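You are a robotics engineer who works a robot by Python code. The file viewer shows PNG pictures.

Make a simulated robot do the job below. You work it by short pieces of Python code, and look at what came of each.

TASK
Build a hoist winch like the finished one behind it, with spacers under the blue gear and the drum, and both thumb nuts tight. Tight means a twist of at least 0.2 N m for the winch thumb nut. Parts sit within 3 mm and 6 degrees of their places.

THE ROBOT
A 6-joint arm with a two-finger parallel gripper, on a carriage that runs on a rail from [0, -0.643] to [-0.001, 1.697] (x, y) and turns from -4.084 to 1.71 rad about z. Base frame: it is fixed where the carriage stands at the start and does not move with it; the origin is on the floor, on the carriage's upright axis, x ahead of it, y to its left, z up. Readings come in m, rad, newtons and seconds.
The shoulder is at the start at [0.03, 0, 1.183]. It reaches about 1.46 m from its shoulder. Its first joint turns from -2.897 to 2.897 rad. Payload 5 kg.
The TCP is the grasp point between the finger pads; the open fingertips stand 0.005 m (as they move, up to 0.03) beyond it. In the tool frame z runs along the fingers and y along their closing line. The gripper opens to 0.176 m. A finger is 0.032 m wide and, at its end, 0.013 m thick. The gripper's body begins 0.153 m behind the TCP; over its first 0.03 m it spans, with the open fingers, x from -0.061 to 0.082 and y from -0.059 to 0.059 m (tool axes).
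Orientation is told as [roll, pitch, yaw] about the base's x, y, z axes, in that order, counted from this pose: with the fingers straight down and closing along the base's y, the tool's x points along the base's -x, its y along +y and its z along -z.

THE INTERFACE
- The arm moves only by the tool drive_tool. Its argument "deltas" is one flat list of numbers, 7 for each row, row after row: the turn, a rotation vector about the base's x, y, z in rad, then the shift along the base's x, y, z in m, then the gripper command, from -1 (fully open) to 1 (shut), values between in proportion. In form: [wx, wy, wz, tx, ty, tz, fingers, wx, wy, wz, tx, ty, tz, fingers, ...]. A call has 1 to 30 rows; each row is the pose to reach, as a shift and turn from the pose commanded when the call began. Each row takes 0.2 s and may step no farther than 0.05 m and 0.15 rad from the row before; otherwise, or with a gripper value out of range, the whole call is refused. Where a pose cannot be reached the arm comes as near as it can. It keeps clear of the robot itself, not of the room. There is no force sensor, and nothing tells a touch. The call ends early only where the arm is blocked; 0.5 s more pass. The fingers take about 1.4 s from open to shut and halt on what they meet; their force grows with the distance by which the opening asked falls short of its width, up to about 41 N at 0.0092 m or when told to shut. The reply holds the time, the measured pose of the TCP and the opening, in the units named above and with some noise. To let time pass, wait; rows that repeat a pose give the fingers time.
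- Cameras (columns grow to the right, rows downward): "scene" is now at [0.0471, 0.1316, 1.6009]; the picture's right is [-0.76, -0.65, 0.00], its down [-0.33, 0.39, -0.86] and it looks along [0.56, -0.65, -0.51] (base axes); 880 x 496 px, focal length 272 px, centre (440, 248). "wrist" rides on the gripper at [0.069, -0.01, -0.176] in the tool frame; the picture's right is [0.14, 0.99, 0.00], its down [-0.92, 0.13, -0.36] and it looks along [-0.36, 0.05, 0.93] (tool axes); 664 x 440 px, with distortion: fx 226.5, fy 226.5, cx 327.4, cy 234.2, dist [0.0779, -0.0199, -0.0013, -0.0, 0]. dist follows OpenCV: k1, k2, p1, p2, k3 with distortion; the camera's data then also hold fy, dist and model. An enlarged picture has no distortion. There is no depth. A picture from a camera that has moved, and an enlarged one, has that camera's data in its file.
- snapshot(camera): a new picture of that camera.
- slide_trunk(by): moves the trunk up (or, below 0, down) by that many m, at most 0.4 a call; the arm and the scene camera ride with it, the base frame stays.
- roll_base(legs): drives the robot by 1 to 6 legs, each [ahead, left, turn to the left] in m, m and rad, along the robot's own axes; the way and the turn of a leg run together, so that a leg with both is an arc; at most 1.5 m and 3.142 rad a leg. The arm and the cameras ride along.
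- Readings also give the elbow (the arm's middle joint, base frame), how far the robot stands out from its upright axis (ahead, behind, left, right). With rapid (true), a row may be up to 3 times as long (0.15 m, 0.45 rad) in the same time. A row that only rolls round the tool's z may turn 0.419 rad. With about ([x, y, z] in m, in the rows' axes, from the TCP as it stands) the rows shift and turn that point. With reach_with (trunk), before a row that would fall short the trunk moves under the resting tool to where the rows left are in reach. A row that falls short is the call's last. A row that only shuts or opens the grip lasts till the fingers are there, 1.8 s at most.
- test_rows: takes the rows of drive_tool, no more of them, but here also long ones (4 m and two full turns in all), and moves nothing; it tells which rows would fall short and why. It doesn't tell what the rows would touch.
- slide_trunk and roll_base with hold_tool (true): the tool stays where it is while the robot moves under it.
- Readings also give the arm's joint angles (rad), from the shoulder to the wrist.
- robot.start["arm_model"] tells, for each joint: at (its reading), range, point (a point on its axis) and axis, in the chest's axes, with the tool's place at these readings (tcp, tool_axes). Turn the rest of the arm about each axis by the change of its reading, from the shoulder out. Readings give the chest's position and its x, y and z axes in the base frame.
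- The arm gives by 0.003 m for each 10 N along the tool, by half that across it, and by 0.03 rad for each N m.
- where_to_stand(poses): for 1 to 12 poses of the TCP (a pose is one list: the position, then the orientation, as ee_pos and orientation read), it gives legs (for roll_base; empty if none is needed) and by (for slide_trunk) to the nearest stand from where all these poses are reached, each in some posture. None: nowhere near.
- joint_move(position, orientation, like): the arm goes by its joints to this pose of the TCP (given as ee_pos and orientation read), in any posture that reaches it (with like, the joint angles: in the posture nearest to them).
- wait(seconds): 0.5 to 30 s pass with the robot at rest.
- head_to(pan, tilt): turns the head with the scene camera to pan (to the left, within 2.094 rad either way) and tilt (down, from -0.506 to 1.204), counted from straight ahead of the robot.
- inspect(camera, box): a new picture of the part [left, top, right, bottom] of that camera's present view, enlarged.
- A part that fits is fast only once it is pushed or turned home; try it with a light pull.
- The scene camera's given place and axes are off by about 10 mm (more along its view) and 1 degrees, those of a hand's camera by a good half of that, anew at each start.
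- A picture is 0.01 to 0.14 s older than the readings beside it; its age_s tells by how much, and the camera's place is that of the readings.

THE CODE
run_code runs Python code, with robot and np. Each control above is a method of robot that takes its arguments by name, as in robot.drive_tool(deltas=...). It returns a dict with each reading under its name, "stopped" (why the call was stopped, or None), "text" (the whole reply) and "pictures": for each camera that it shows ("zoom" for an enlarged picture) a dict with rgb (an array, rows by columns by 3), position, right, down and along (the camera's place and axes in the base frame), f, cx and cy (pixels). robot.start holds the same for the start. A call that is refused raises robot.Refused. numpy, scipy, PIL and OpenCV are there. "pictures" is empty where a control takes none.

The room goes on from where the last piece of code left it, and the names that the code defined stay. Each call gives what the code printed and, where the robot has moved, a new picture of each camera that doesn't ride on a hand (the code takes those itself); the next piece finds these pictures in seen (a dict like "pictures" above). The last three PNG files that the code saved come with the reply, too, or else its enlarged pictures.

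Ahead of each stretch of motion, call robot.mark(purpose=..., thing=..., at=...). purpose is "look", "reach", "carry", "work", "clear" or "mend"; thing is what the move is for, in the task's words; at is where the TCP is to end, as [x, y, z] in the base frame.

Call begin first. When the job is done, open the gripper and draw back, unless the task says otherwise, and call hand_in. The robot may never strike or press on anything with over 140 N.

Request:
begin()

```text
The code runs in /workdir/runs/start0.
time: 0.0
ee_pos: [0.0947, -0.5986, 1.1362]
orientation: [0.001, 0.0, 0.001]
grip_width: 0.1758
joint angles: [1.463, 0.325, 0.0, 2.072, 0.0, 0.745, -1.463]
elbow: [0.0597, -0.2492, 1.7834]
trunk travel left (down, up): [-0.15, 0.2]
robot x, y, heading: [0.0004, -0.0005, -0.001]
stands out: [0.247, 0.247, 1.927, 0.873]
chest position: [-0.0005, 0.0014, 1.1825]
chest axes: [[1.0, 0.0, 0.0], [0.0, 1.0, 0.0], [0.0, 0.0, 1.0]]
head pan, tilt: [-0.862, 0.536]
at 0 s; pictures: scene
```

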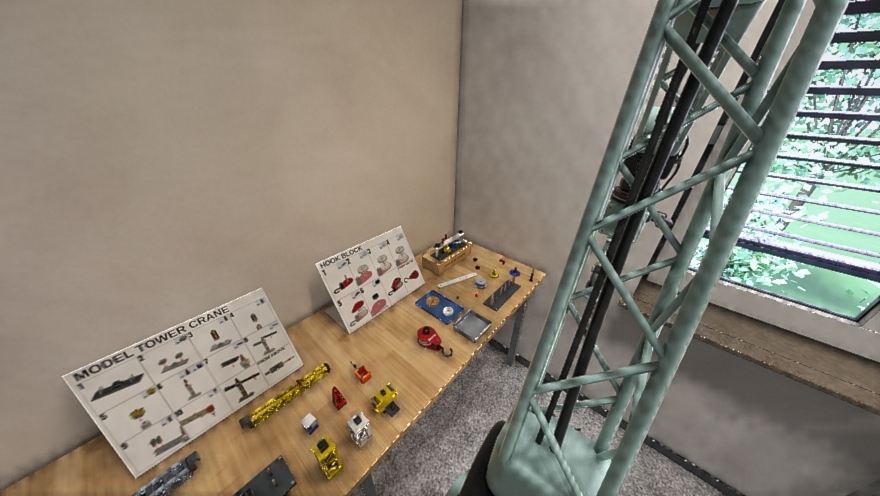

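```python
import json
from PIL import Image
print({k:v for k,v in robot.start.items() if k not in('pictures','text')})
print(robot.start['text'])
r=robot.inspect(camera='scene',box=[410,215,560,345])
print(r['text'])
z=r['pictures']['zoom']; print({k:v for k,v in z.items() if k!='rgb'}, z['rgb'].shape)
```

```text
{'stopped': None, 'time': 0.0, 'ee_pos': [0.0947, -0.5986, 1.1362], 'orientation': [0.001, 0.0, 0.001], 'grip_width': 0.1758, 'joint angles': [1.463, 0.325, 0.0, 2.072, 0.0, 0.745, -1.463], 'elbow': [0.0597, -0.2492, 1.7834], 'trunk travel left (down, up)': [-0.15, 0.2], 'robot x, y, heading': [0.0004, -0.0005, -0.001], 'stands out': [0.247, 0.247, 1.927, 0.873], 'chest position': [-0.0005, 0.0014, 1.1825], 'chest axes': [[1.0, 0.0, 0.0], [0.0, 1.0, 0.0], [0.0, 0.0, 1.0]], 'head pan, tilt': [-0.862, 0.536], 'arm_model': {'at': [1.46293, 0.32498, 0.0, 2.07153, -0.00017, 0.74491, -1.46293], 'range': [[-2.86234, 2.86234], [-1.46608, 2.05949], [0.0, 0.0], [0.03491, 2.56563], [-2.86234, 2.86234], [-2.00713, 2.00713], [-3.00197, 3.00197]], 'point': [[0.03, 0.0, -0.178], [0.03, 0.0, 0.0], [0.0367, -0.0619, 0.1847], [0.0569, -0.2486, 0.6012], [0.0715, -0.383, 0.5211], [0.0948, -0.5986, 0.2859], [0.0948, -0.5986, 0.2159]], 'axis': [[0.0, 0.0, -1.0], [0.9942, 0.1077, 0.0], [0.0, 0.0, 0.0], [0.9942, 0.1077, 0.0], [0.073, -0.674, -0.7351], [0.9942, 0.1078, -0.0001], [-0.0001, -0.0001, -1.0]], 'slides': [False, False, False, False, False, False, False], 'tcp': [0.0948, -0.5986, -0.0471], 'tool_axes': [[-1.0, -0.0001, 0.0001], [-0.0001, 1.0, -0.0001], [-0.0001, -0.0001, -1.0]]}}
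time: 0.0
ee_pos: [0.0947, -0.5986, 1.1362]
orientation: [0.001, 0.0, 0.001]
grip_width: 0.1758
joint angles: [1.463, 0.325, 0.0, 2.072, 0.0, 0.745, -1.463]
elbow: [0.0597, -0.2492, 1.7834]
trunk travel left (down, up): [-0.15, 0.2]
robot x, y, heading: [0.0004, -0.0005, -0.001]
stands out: [0.247, 0.247, 1.927, 0.873]
chest position: [-0.0005, 0.0014, 1.1825]
chest axes: [[1.0, 0.0, 0.0], [0.0, 1.0, 0.0], [0.0, 0.0, 1.0]]
head pan, tilt: [-0.862, 0.536]
3.82 times; it has an f, cx and cy of its own
{'position': array([0.0471, 0.1316, 1.6009]), 'right': array([-0.7595, -0.6505,  0.    ]), 'down': array([-0.3319,  0.3876, -0.86  ]), 'along': array([ 0.5594, -0.6532, -0.5103]), 'f': 1039.8, 'cx': 268.3, 'cy': 125.9, 'age_s': 0.101} (496, 880, 3)
at 0 s; pictures: 002_zoom.png
```

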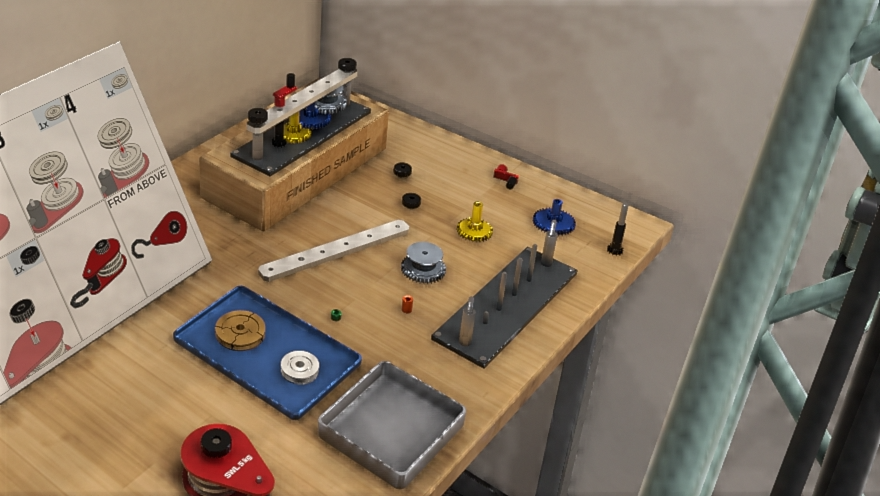

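```python
import cv2, os
print(os.getcwd())
P={}
def insp(name,box,cam='scene'):
    r=robot.inspect(camera=cam,box=box); z=r['pictures']['zoom']; P[name]=z
    Image.fromarray(z['rgb']).save(name+'.png'); print(name,z['f'],z['cx'],z['cy'],z['rgb'].shape)
    return z
def ray(c,u,v):
    d=np.array(c['right'])*(u-c['cx'])/c['f']+np.array(c['down'])*(v-c['cy'])/c['f']+np.array(c['along'])
    return np.array(c['position']),d/np.linalg.norm(d)
def onz(c,u,v,z):
    o,d=ray(c,u,v); return o+d*(z-o[2])/d[2]
def proj(c,p):
    q=np.array(p)-np.array(c['position']); zz=q@np.array(c['along'])
    return np.array([c['cx']+c['f']*(q@np.array(c['right']))/zz, c['cy']+c['f']*(q@np.array(c['down']))/zz])
P['z0']=z
insp('a',[418,225,478,280]); insp('b',[465,250,545,320]); insp('c',[430,255,510,315])
for zz in (0.7,0.75,0.8,0.9): print(zz,onz(P['z0'],675,225,zz),onz(P['z0'],485,362,zz),onz(P['z0'],265,228,zz))
```

```text
/workdir/runs/start0
a 2457.7 367.9 207.4 (496, 880, 3)
b 1931.1 -20.6 -14.2 (496, 880, 3)
c 2252.9 192.0 -57.9 (496, 880, 3)
0.7 [ 0.39802408 -1.19281914  0.7       ] [ 0.46303317 -0.76315088  0.7       ] [ 0.84874555 -0.79706753  0.7       ]
0.75 [ 0.37854777 -1.1193138   0.75      ] [ 0.43994885 -0.71349216  0.75      ] [ 0.80425418 -0.74552643  0.75      ]
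0.8 [ 0.35907146 -1.04580847  0.8       ] [ 0.41686454 -0.66383343  0.8       ] [ 0.75976281 -0.69398533  0.8       ]
0.9 [ 0.32011885 -0.8987978   0.9       ] [ 0.37069591 -0.56451599  0.9       ] [ 0.67078006 -0.59090313  0.9       ]
at 0 s; pictures: a.png, b.png, c.png
```

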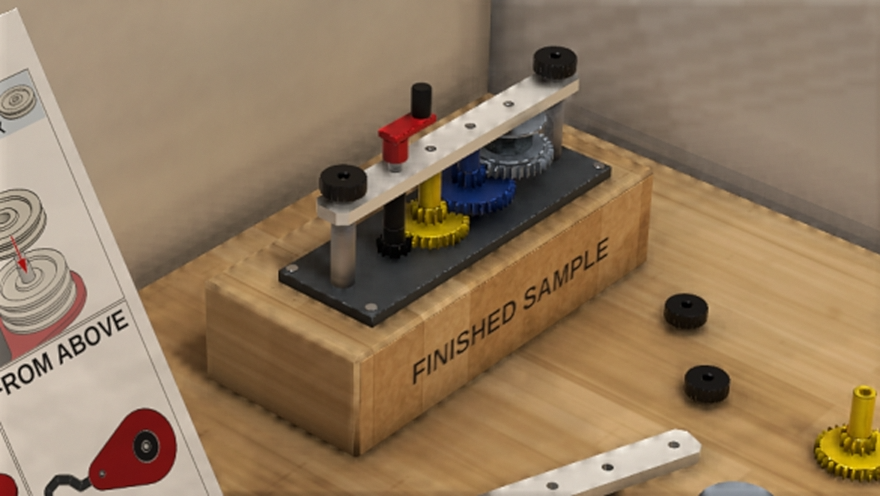

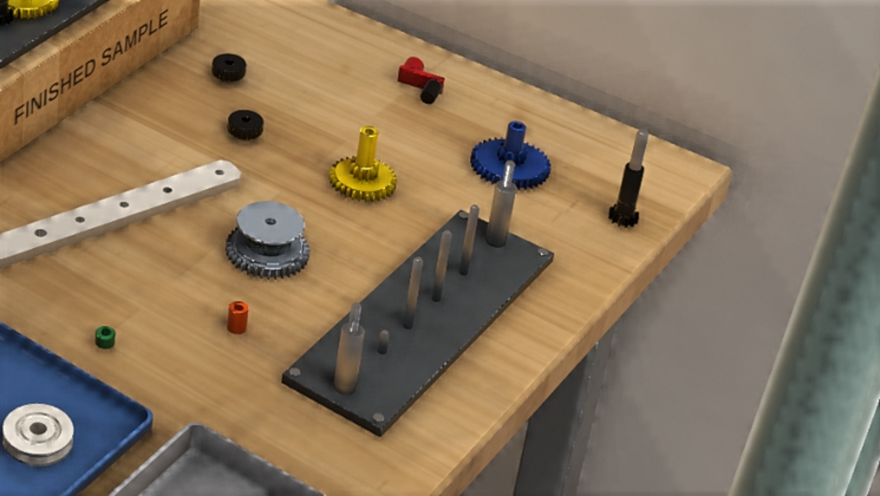

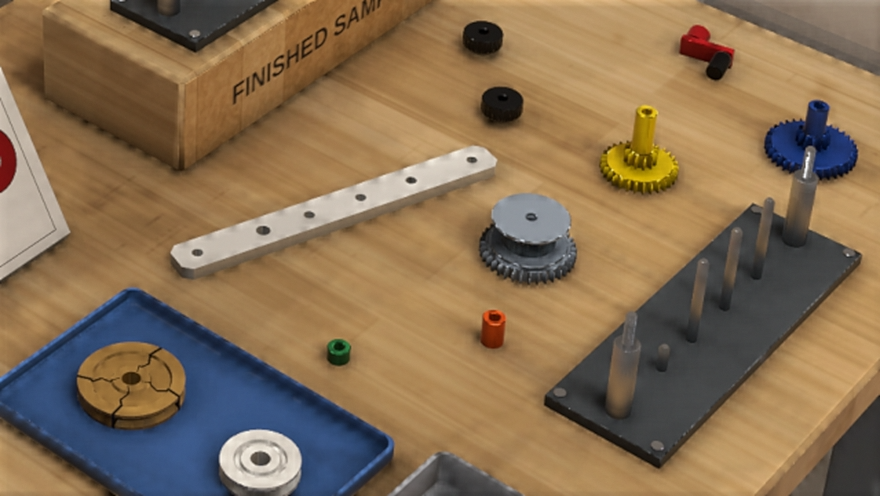

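```python
r=robot.snapshot(camera='wrist'); w=r['pictures']['wrist']; print({k:v for k,v in w.items() if k!='rgb'})
Image.fromarray(w['rgb']).save('w.png')
insp('a',[485,248,525,278]); insp('b',[432,228,475,262])
print([m for m in dir(robot) if not m.startswith('_')])
```

```text
{'position': array([ 0.0255, -0.608 ,  1.3124]), 'right': array([-0.1383,  0.9904,  0.0015]), 'down': array([0.9234, 0.1284, 0.3618]), 'along': array([ 0.3581,  0.0514, -0.9323]), 'f': 226.5, 'cx': 327.4, 'cy': 234.2, 'fy': 226.5, 'dist': array([ 0.0779, -0.0199, -0.0013, -0.    ,  0.    ]), 'model': 'radial', 'age_s': 0.112}
a 4360.5 -600.0 8.0 (496, 880, 3)
b 3975.7 243.1 291.8 (496, 880, 3)
['Refused', 'start']
at 0 s; pictures: w.png, a.png, b.png
```

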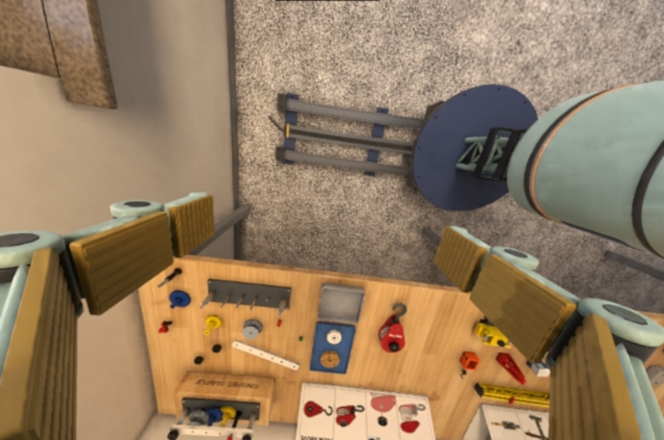

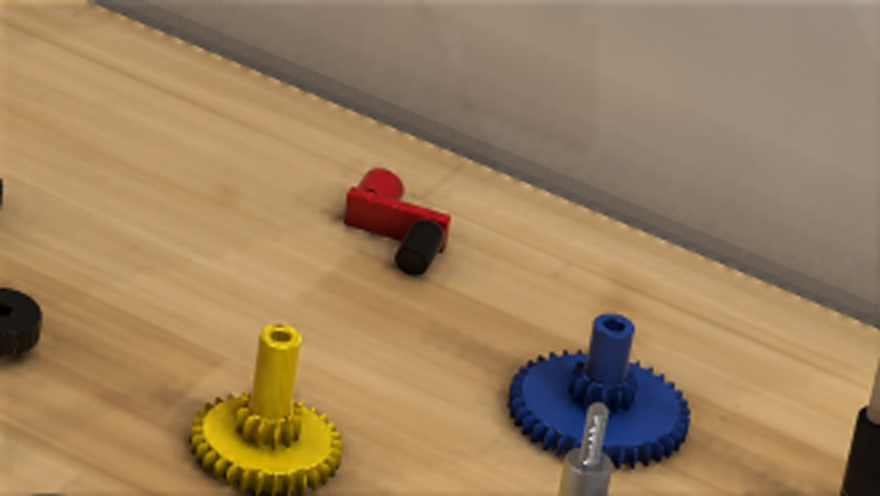

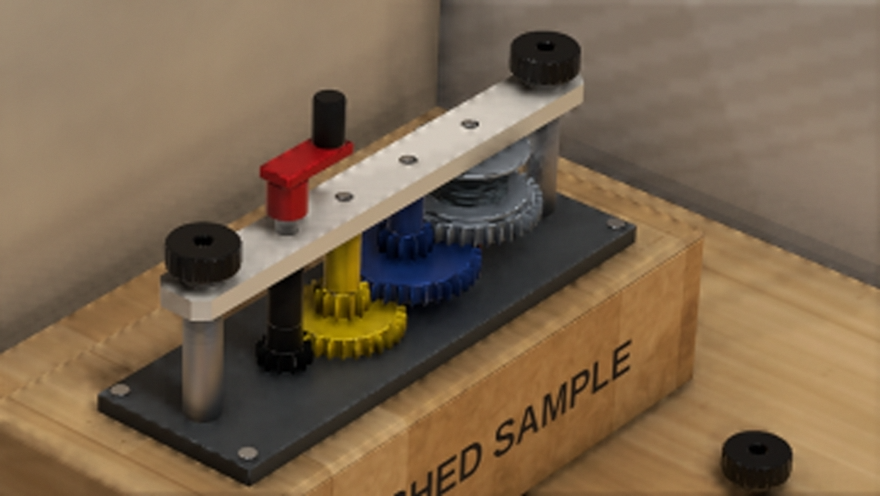

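```python
insp('w1',[140,250,320,375],'wrist'); insp('w2',[165,360,290,440],'wrist'); insp('w3',[145,255,245,345],'wrist')
print({k:v for k,v in P['w1'].items() if k!='rgb'})
```

```text
w1 816.4 669.3 -55.4 (441, 664, 3)
w2 1257.7 862.3 -661.1 (441, 664, 3)
w3 1131.8 971.3 -100.7 (441, 664, 3)
{'position': array([ 0.0255, -0.608 ,  1.3124]), 'right': array([-0.1383,  0.9904,  0.0015]), 'down': array([0.9234, 0.1284, 0.3618]), 'along': array([ 0.3581,  0.0514, -0.9323]), 'f': 816.4, 'cx': 669.3, 'cy': -55.4, 'age_s': 0.112}
at 0 s; pictures: w1.png, w2.png, w3.png
```

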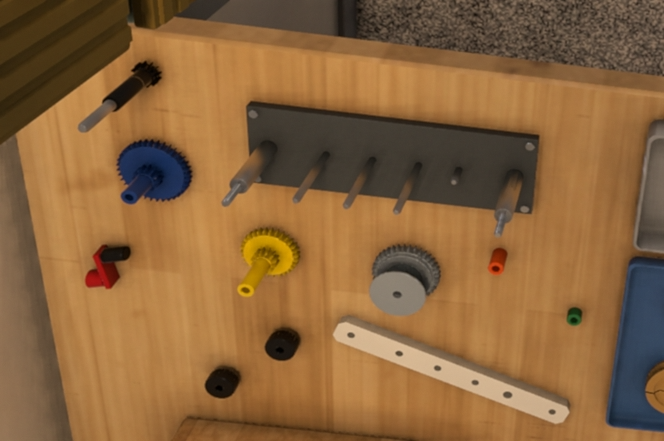

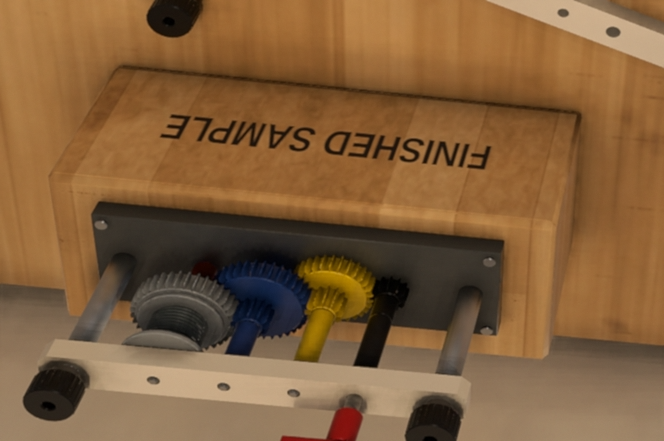

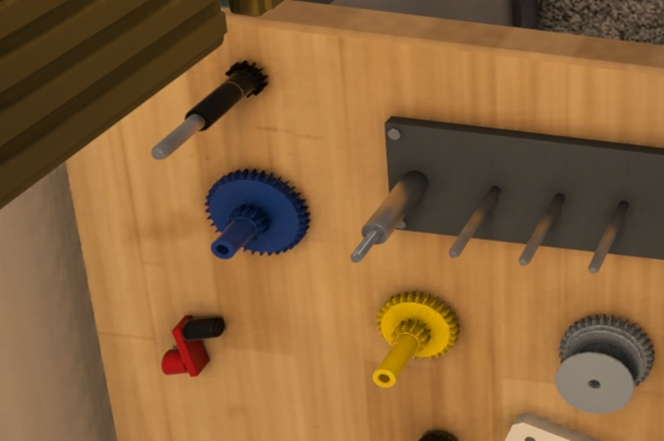

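```python
insp('sb',[465,250,545,320]); insp('sc',[430,255,510,315]); insp('sa',[418,225,478,280])
def tri(obs):
    A=np.zeros((3,3));b=np.zeros(3);R=[]
    for c,u,v in obs:
        o,d=ray(P[c] if isinstance(c,str) else c,u,v); M=np.eye(3)-np.outer(d,d); A+=M;b+=M@o;R.append((o,M))
    p=np.linalg.solve(A,b); return p,[round(float(np.linalg.norm(M@(p-o)))*1000,1) for o,M in R]
np.set_printoptions(precision=4,suppress=True,linewidth=160)
F={'scrFL':(('sb',379,418),('w1',529,146)),'scrBL':(('sb',295,372),('w1',524,209)),'scrFR':(('sb',542,253),('w1',253,114)),
'studL':(('sb',356,305),('w1',499,233)),'studR':(('sb',510,163),('w1',225,203)),
'ax1':(('sb',418,259),('w1',397,210)),'ax2':(('sb',446,232),('w1',346,205)),'ax3':(('sb',474,207),('w1',297,199)),'stub':(('sb',384,332),('w1',454,182)),
'yel':(('sb',369,130),('w1',245,290)),'blue':(('sb',517,125),('w1',128,197)),'drum':(('sb',270,221),('w1',397,294)),'pin':(('sb',642,131),('w1',83,128)),
'or':(('sb',238,306),('w1',496,268)),'gr':(('sb',105,331),('w1',574,319)),'nut1':(('sb',245,119),('w1',281,348)),'nut2':(('sb',229,62),('w1',220,386)),
'barR':(('sc',471,160),('w1',351,335)),'barL':(('sc',197,252),('w1',552,411)),'crankH':(('sb',428,97),('w1',127,253))}
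for k,v in F.items(): print(k,*tri(v))
```

```text
sb 1931.1 -20.6 -14.2 (496, 880, 3)
sc 2252.9 192.0 -57.9 (496, 880, 3)
sa 2457.7 367.9 207.4 (496, 880, 3)
scrFL [ 0.4125 -0.6645  0.7944] [10.4, 10.4]
scrBL [ 0.4711 -0.664   0.7956] [10.6, 10.6]
scrFR [ 0.4128 -0.8723  0.7923] [9.5, 9.5]
studL [ 0.4418 -0.6736  0.8578] [10.5, 10.5]
studR [ 0.4423 -0.8635  0.8559] [9.5, 9.5]
ax1 [ 0.442  -0.7485  0.8461] [10.6, 10.6]
ax2 [ 0.4429 -0.7846  0.8452] [10.3, 10.3]
ax3 [ 0.442  -0.8189  0.8454] [10.2, 10.2]
stub [ 0.4422 -0.7169  0.8088] [10.5, 10.5]
yel [ 0.5471 -0.8679  0.8305] [10.5, 10.5]
blue [ 0.4786 -0.9546  0.8206] [10.1, 10.1]
drum [ 0.5526 -0.7567  0.8141] [11.0, 11.0]
pin [ 0.3924 -0.953   0.8566] [9.3, 9.3]
or [ 0.5253 -0.6815  0.8049] [11.6, 11.6]
gr [ 0.5784 -0.6148  0.7975] [12.2, 12.2]
nut1 [ 0.6391 -0.8571  0.8019] [12.2, 12.2]
nut2 [ 0.6902 -0.9109  0.8022] [12.4, 12.4]
barR [ 0.6223 -0.8002  0.7955] [11.2, 11.2]
barL [ 0.6861 -0.6241  0.7981] [12.4, 12.4]
crankH [ 0.5595 -0.9798  0.7946] [11.0, 11.0]
at 0 s; pictures: sb.png, sc.png, sa.png
```

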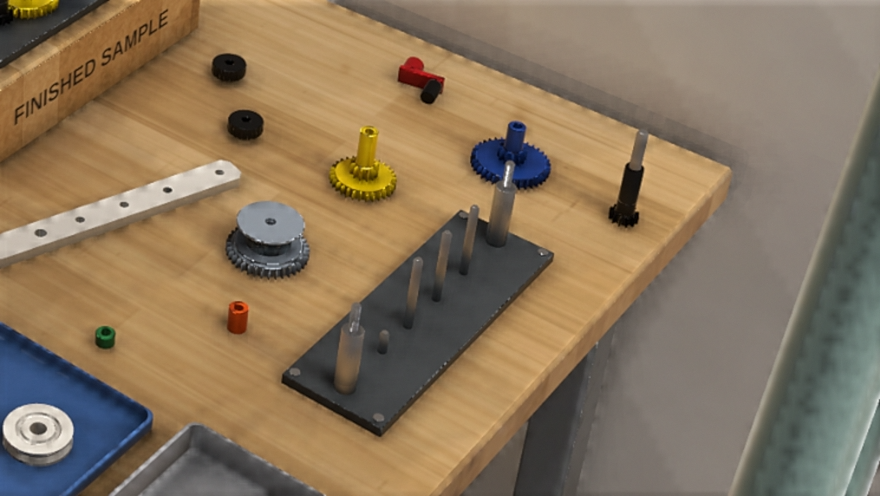

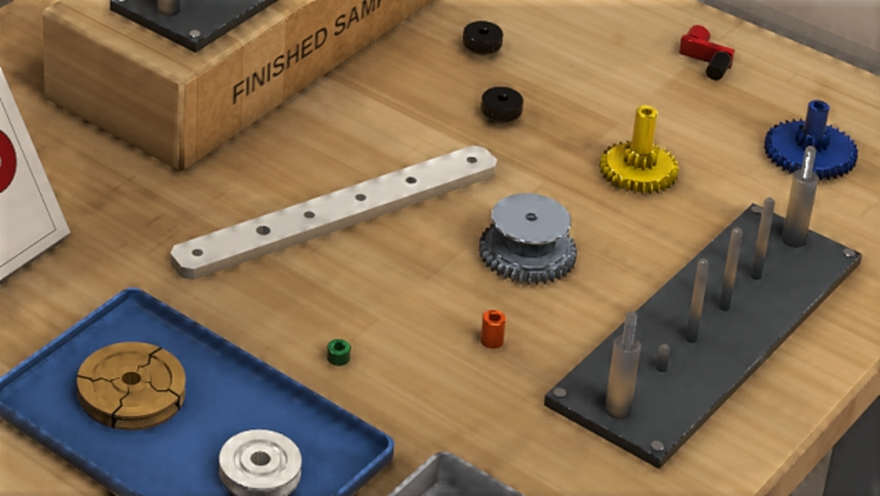

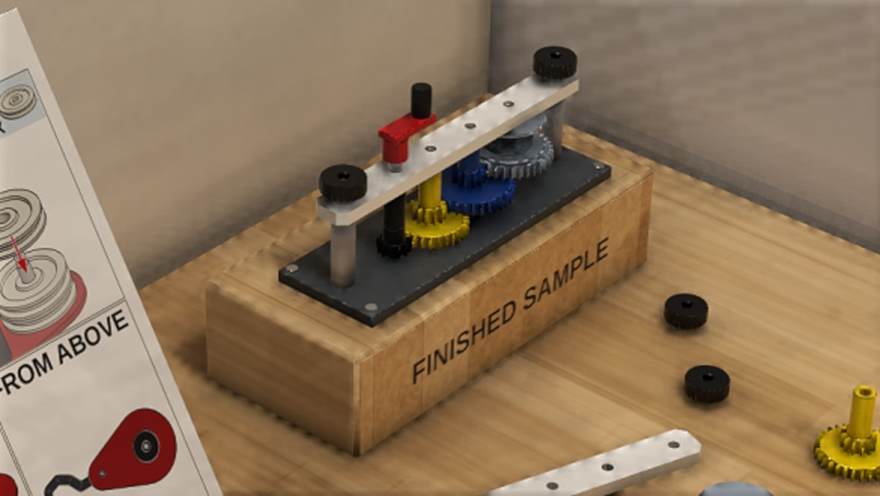

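```python
from scipy.spatial.transform import Rotation as Rot, Slerp
import pickle
R0=np.diag([-1.,1,-1])
def Rof(o): return Rot.from_euler('xyz',o).as_matrix()@R0
def oof(R): return Rot.from_matrix(R@R0.T).as_euler('xyz')
def Ryaw(y): return Rof([0,0,y])
S={'p':np.array(robot.start['ee_pos']),'R':Ryaw(0),'w':0.176,'last':robot.start}
def gcmd(w): return float(np.clip(1-2*w/0.176,-1,1))
def plan(wps,v=0.04,wv=0.12,p0=None,R0_=None,w0=None):
    # wps: list of (p,R,w[,v]); returns list of absolute rows
    p=S['p'] if p0 is None else p0; R=S['R'] if R0_ is None else R0_; w=S['w'] if w0 is None else w0
    rows=[]
    for wp in wps:
        q=p if wp[0] is None else np.array(wp[0],float); Q=R if wp[1] is None else wp[1]; w2=w if wp[2] is None else wp[2]
        vv=wp[3] if len(wp)>3 else v
        rv=Rot.from_matrix(Q@R.T).as_rotvec()
        n=max(1,int(np.ceil(max(np.linalg.norm(q-p)/vv,np.linalg.norm(rv)/wv)-1e-6)))
        for i in range(1,n+1):
            t=i/n; rows.append((p+(q-p)*t,Rot.from_rotvec(rv*t).as_matrix()@R,w+(w2-w)*t))
        p,R,w=q,Q,w2
    return rows
def flat(rows):
    out=[]
    for p,R,w in rows: out+=list(Rot.from_matrix(R@S['R'].T).as_rotvec())+list(p-S['p'])+[gcmd(w)]
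    return [float(x) for x in out]
def brief(r): print('t',r['time'],'pos',r['ee_pos'],'ori',r['orientation'],'w',r['grip_width'],'q',r['joint angles'],'trunk',r['trunk travel left (down, up)'],'stop',r['stopped'])
def run(rows,quiet=False):
    for i in range(0,len(rows),30):
        ch=rows[i:i+30]; r=robot.drive_tool(deltas=flat(ch)); S['last']=r
        S['p'],S['R'],S['w']=np.array(ch[-1][0]),ch[-1][1],ch[-1][2]
        if r['stopped']:
            print('STOPPED',r['text']); S['p']=np.array(r['ee_pos']);S['R']=Rof(r['orientation']); return r
    if not quiet: brief(r); print('  err mm',(np.array(r['ee_pos'])-S['p'])*1000,'mrad',Rot.from_matrix(Rof(r['orientation'])@S['R'].T).as_rotvec()*1000)
    return r
def go(*wps,**k): return run(plan(list(wps),**k))
rows=plan([([0.50,-0.36,1.04],Ryaw(-np.pi/2),0.06)],v=0.04)
print(len(rows)); print(robot.test_rows(deltas=flat(rows))['text'])
print(robot.where_to_stand(poses=[[0.69,-0.91,0.82,0,0,-1.57],[0.44,-0.67,0.85,0,0,-1.57],[0.39,-0.95,0.85,0,0,-1.57]])['text'])
# wall and table end
for u,v in [(730,170),(335,3)]: print(onz(P['sb'],u,v,0.785))
print(onz(P['w1'],20,140,0.785),onz(P['w1'],70,438,0.785))
```

```text
14
every row is in reach
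legs: [[0.0001, -0.2996, 0.0]]
by: 0.0
[ 0.3674 -1.0655  0.785 ]
[ 0.7033 -1.0806  0.785 ]
[ 0.4546 -1.0474  0.785 ] [ 0.7764 -1.0493  0.785 ]
at 0 s; pictures: scene
```

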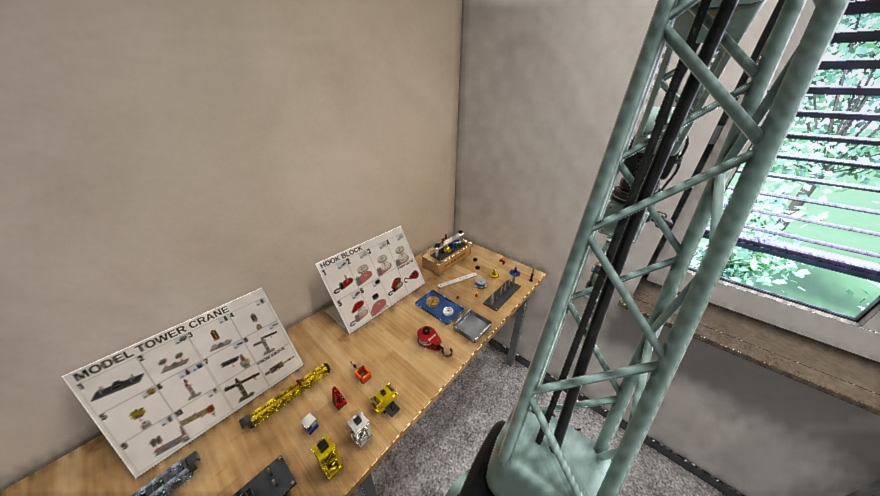

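```python
robot.mark(purpose='reach',thing='orange spacer',at=[0.525,-0.68,0.82])
RY=Ryaw(-np.pi/2)
r=go(([0.52,-0.33,1.04],RY,0.05),v=0.04)
r=robot.roll_base(legs=[[0,-0.35,0]]); print(r['text'])
S['p']=np.array(r['ee_pos']);S['R']=Rof(r['orientation'])
def snap(name,cam='wrist',save=True):
    r=robot.snapshot(camera=cam); z=r['pictures'][cam]; z['ee']=(r['ee_pos'],r['orientation'],r['grip_width'],r['joint angles']); P[name]=z
    if save: Image.fromarray(z['rgb']).save(name+'.png')
    return z
snap('B')
```

```text
t 3.5 pos [0.5188, -0.3316, 1.0373] ori [-0.002, 0.0, -1.571] w 0.0496 q [0.593, 0.433, 0.0, 2.178, -0.003, 0.531, 0.981] trunk [-0.15, 0.2] stop None
  err mm [-1.2 -1.6 -2.7] mrad [ 0.0002  2.     -0.2037]
time: 6.0
ee_pos: [0.519, -0.6846, 1.0386]
orientation: [0.003, 0.002, -1.569]
grip_width: 0.0496
joint angles: [0.597, 0.431, 0.0, 2.18, 0.007, 0.529, 0.965]
elbow: [0.2902, -0.5306, 1.7551]
trunk travel left (down, up): [-0.15, 0.2]
robot x, y, heading: [0.0029, -0.3539, 0.002]
stands out: [0.589, 0.247, 2.279, 0.521]
chest position: [-0.0012, -0.3513, 1.183]
chest axes: [[1.0, 0.0001, 0.0], [-0.0001, 1.0, -0.0001], [0.0, 0.0001, 1.0]]
head pan, tilt: [-0.862, 0.536]
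Traceback (most recent call last):
  File "code7", line 11, in <module>
    snap('B')
    ~~~~^^^^^
  File "code7", line 8, in snap
    r=robot.snapshot(camera=cam); z=r['pictures'][cam]; z['ee']=(r['ee_pos'],r['orientation'],r['grip_width'],r['joint angles']); P[name]=z
                                                                 ~^^^^^^^^^^
KeyError: 'ee_pos'
at 6 s; pictures: scene
```

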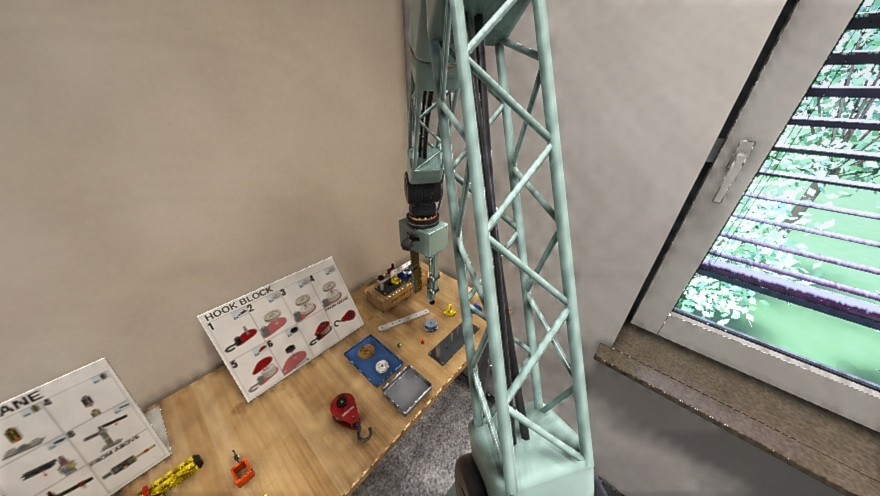

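```python
def snap(name,cam='wrist',save=True):
    r=robot.snapshot(camera=cam); z=r['pictures'][cam]; z['cmd']=(S['p'].copy(),S['R'].copy()); P[name]=z
    if save: Image.fromarray(z['rgb']).save(name+'.png')
    return z
r=robot.snapshot(camera='wrist'); print(r.keys(), r['text'])
for i in range(4):
    z=snap('B'); print(z['position'],z['right'],z['along'],z['age_s'])
for i in range(3):
    z=snap('Bs','scene',False); print(z['position'],z['right'],z['along'],z['age_s'])
for i in range(3):
    r=robot.wait(seconds=0.5); brief(r); z=snap('B'); print(z['position'],z['right'],z['along'],z['age_s'])
```

```text
dict_keys(['stopped', 'text', 'taken', 'pictures']) taken
[ 0.5082 -0.6131  1.214 ] [0.9902 0.1396 0.0034] [ 0.0535 -0.3567 -0.9327] 0.105
[ 0.5082 -0.6131  1.214 ] [0.9902 0.1396 0.0034] [ 0.0535 -0.3567 -0.9327] 0.105
[ 0.5082 -0.6131  1.214 ] [0.9902 0.1396 0.0034] [ 0.0535 -0.3567 -0.9327] 0.105
[ 0.5082 -0.6131  1.214 ] [0.9902 0.1396 0.0034] [ 0.0535 -0.3567 -0.9327] 0.105
[ 0.0471 -0.2207  1.6009] [-0.7594 -0.6506  0.    ] [ 0.5595 -0.6532 -0.5102] 0.094
[ 0.0471 -0.2207  1.6009] [-0.7594 -0.6506  0.    ] [ 0.5595 -0.6532 -0.5102] 0.094
[ 0.0471 -0.2207  1.6009] [-0.7594 -0.6506  0.    ] [ 0.5595 -0.6532 -0.5102] 0.094
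t 6.5 pos [0.519, -0.6851, 1.0386] ori [0.003, 0.002, -1.569] w 0.0496 q [0.597, 0.431, 0.0, 2.18, 0.005, 0.529, 0.967] trunk [-0.15, 0.2] stop None
[ 0.5082 -0.6134  1.2139] [0.9902 0.1393 0.0032] [ 0.0534 -0.3579 -0.9322] 0.114
t 7.0 pos [0.5185, -0.6834, 1.0384] ori [0.003, 0.002, -1.569] w 0.0496 q [0.597, 0.431, 0.0, 2.18, 0.005, 0.529, 0.967] trunk [-0.15, 0.2] stop None
[ 0.5082 -0.6135  1.2139] [0.9903 0.1392 0.0032] [ 0.0533 -0.3579 -0.9323] 0.089
t 7.5 pos [0.5185, -0.6834, 1.0384] ori [0.003, 0.002, -1.569] w 0.0496 q [0.597, 0.431, 0.0, 2.18, 0.005, 0.529, 0.967] trunk [-0.15, 0.2] stop None
[ 0.5082 -0.6135  1.2139] [0.9903 0.1392 0.0032] [ 0.0533 -0.3579 -0.9323] 0.098
at 8 s; pictures: scene, B.png
```

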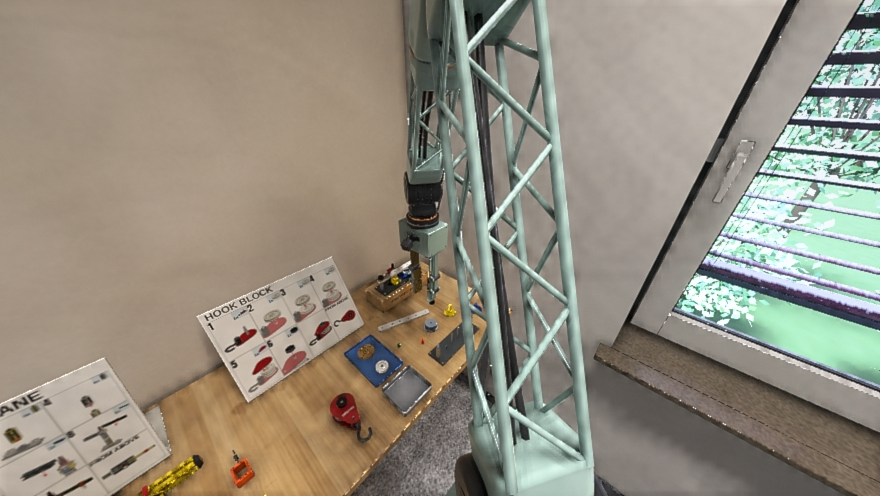

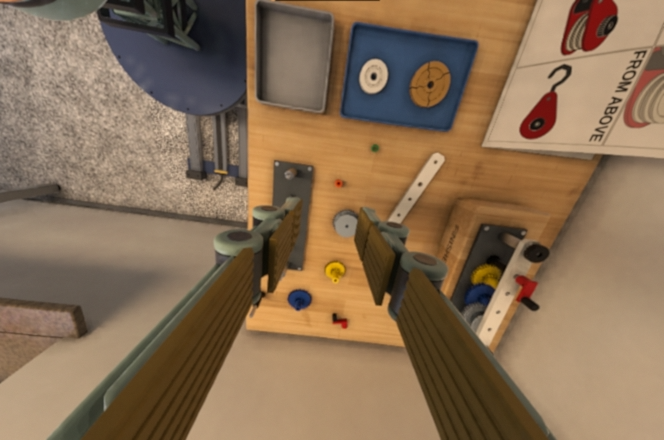

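```python
def mosaic(name,box,cam='wrist',f=None,tile=None,save=True):
    if tile is None: tile=(120,80) if cam=='wrist' else (150,84)
    l,t,rr,b=box; nx=int(np.ceil((rr-l)/(tile[0]*0.85))); ny=int(np.ceil((b-t)/(tile[1]*0.85)))
    W,H=(664,440) if cam=='wrist' else (880,496)
    tiles=[]
    for j in range(ny):
        for i in range(nx):
            cxx=l+(rr-l)*(i+.5)/nx; cyy=t+(b-t)*(j+.5)/ny
            x0=int(np.clip(cxx-tile[0]/2,0,W-tile[0])); y0=int(np.clip(cyy-tile[1]/2,0,H-tile[1]))
            tiles.append(robot.inspect(camera=cam,box=[x0,y0,x0+tile[0],y0+tile[1]])['pictures']['zoom'])
    if f is None: f=1250 if cam=='wrist' else 1600
    xs=[];ys=[]
    for z in tiles:
        h,w=z['rgb'].shape[:2]; xs+=[(0-z['cx'])/z['f'],(w-1-z['cx'])/z['f']]; ys+=[(0-z['cy'])/z['f'],(h-1-z['cy'])/z['f']]
    cx=-min(xs)*f; cy=-min(ys)*f; w_=int((max(xs)-min(xs))*f); h_=int((max(ys)-min(ys))*f)
    acc=np.zeros((h_,w_,3),np.float32); ww=np.zeros((h_,w_),np.float32)
    for z in tiles:
        h,w=z['rgb'].shape[:2]; s=f/z['f']
        M=np.array([[s,0,cx-s*z['cx']],[0,s,cy-s*z['cy']]])
        wt=np.minimum.outer(np.minimum(np.arange(h),np.arange(h)[::-1]),np.minimum(np.arange(w),np.arange(w)[::-1])).astype(np.float32)
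        W_=cv2.warpAffine(wt,M,(w_,h_)); acc+=cv2.warpAffine(z['rgb'].astype(np.float32),M,(w_,h_),flags=cv2.INTER_CUBIC,borderMode=cv2.BORDER_REPLICATE)*W_[...,None]; ww+=W_
    out={k:tiles[0][k] for k in('position','right','down','along')}; out.update(f=f,cx=cx,cy=cy,cam=cam,cmd=(S['p'].copy(),S['R'].copy()),rgb=np.clip(acc/np.maximum(ww,1e-6)[...,None],0,255).astype(np.uint8))
    P[name]=out
    if save: Image.fromarray(out['rgb']).save(name+'.png')
    print(name,len(tiles),out['rgb'].shape)
    return out
mosaic('B1',[240,130,470,345]); mosaic('B2',[440,180,570,370]); mosaic('Bs1',[340,250,500,400],'scene')
```

```text
B1 12 (1312, 1484, 3)
B2 6 (1111, 980, 3)
Bs1 6 (1082, 1349, 3)
at 8 s; pictures: B1.png, B2.png, Bs1.png
```

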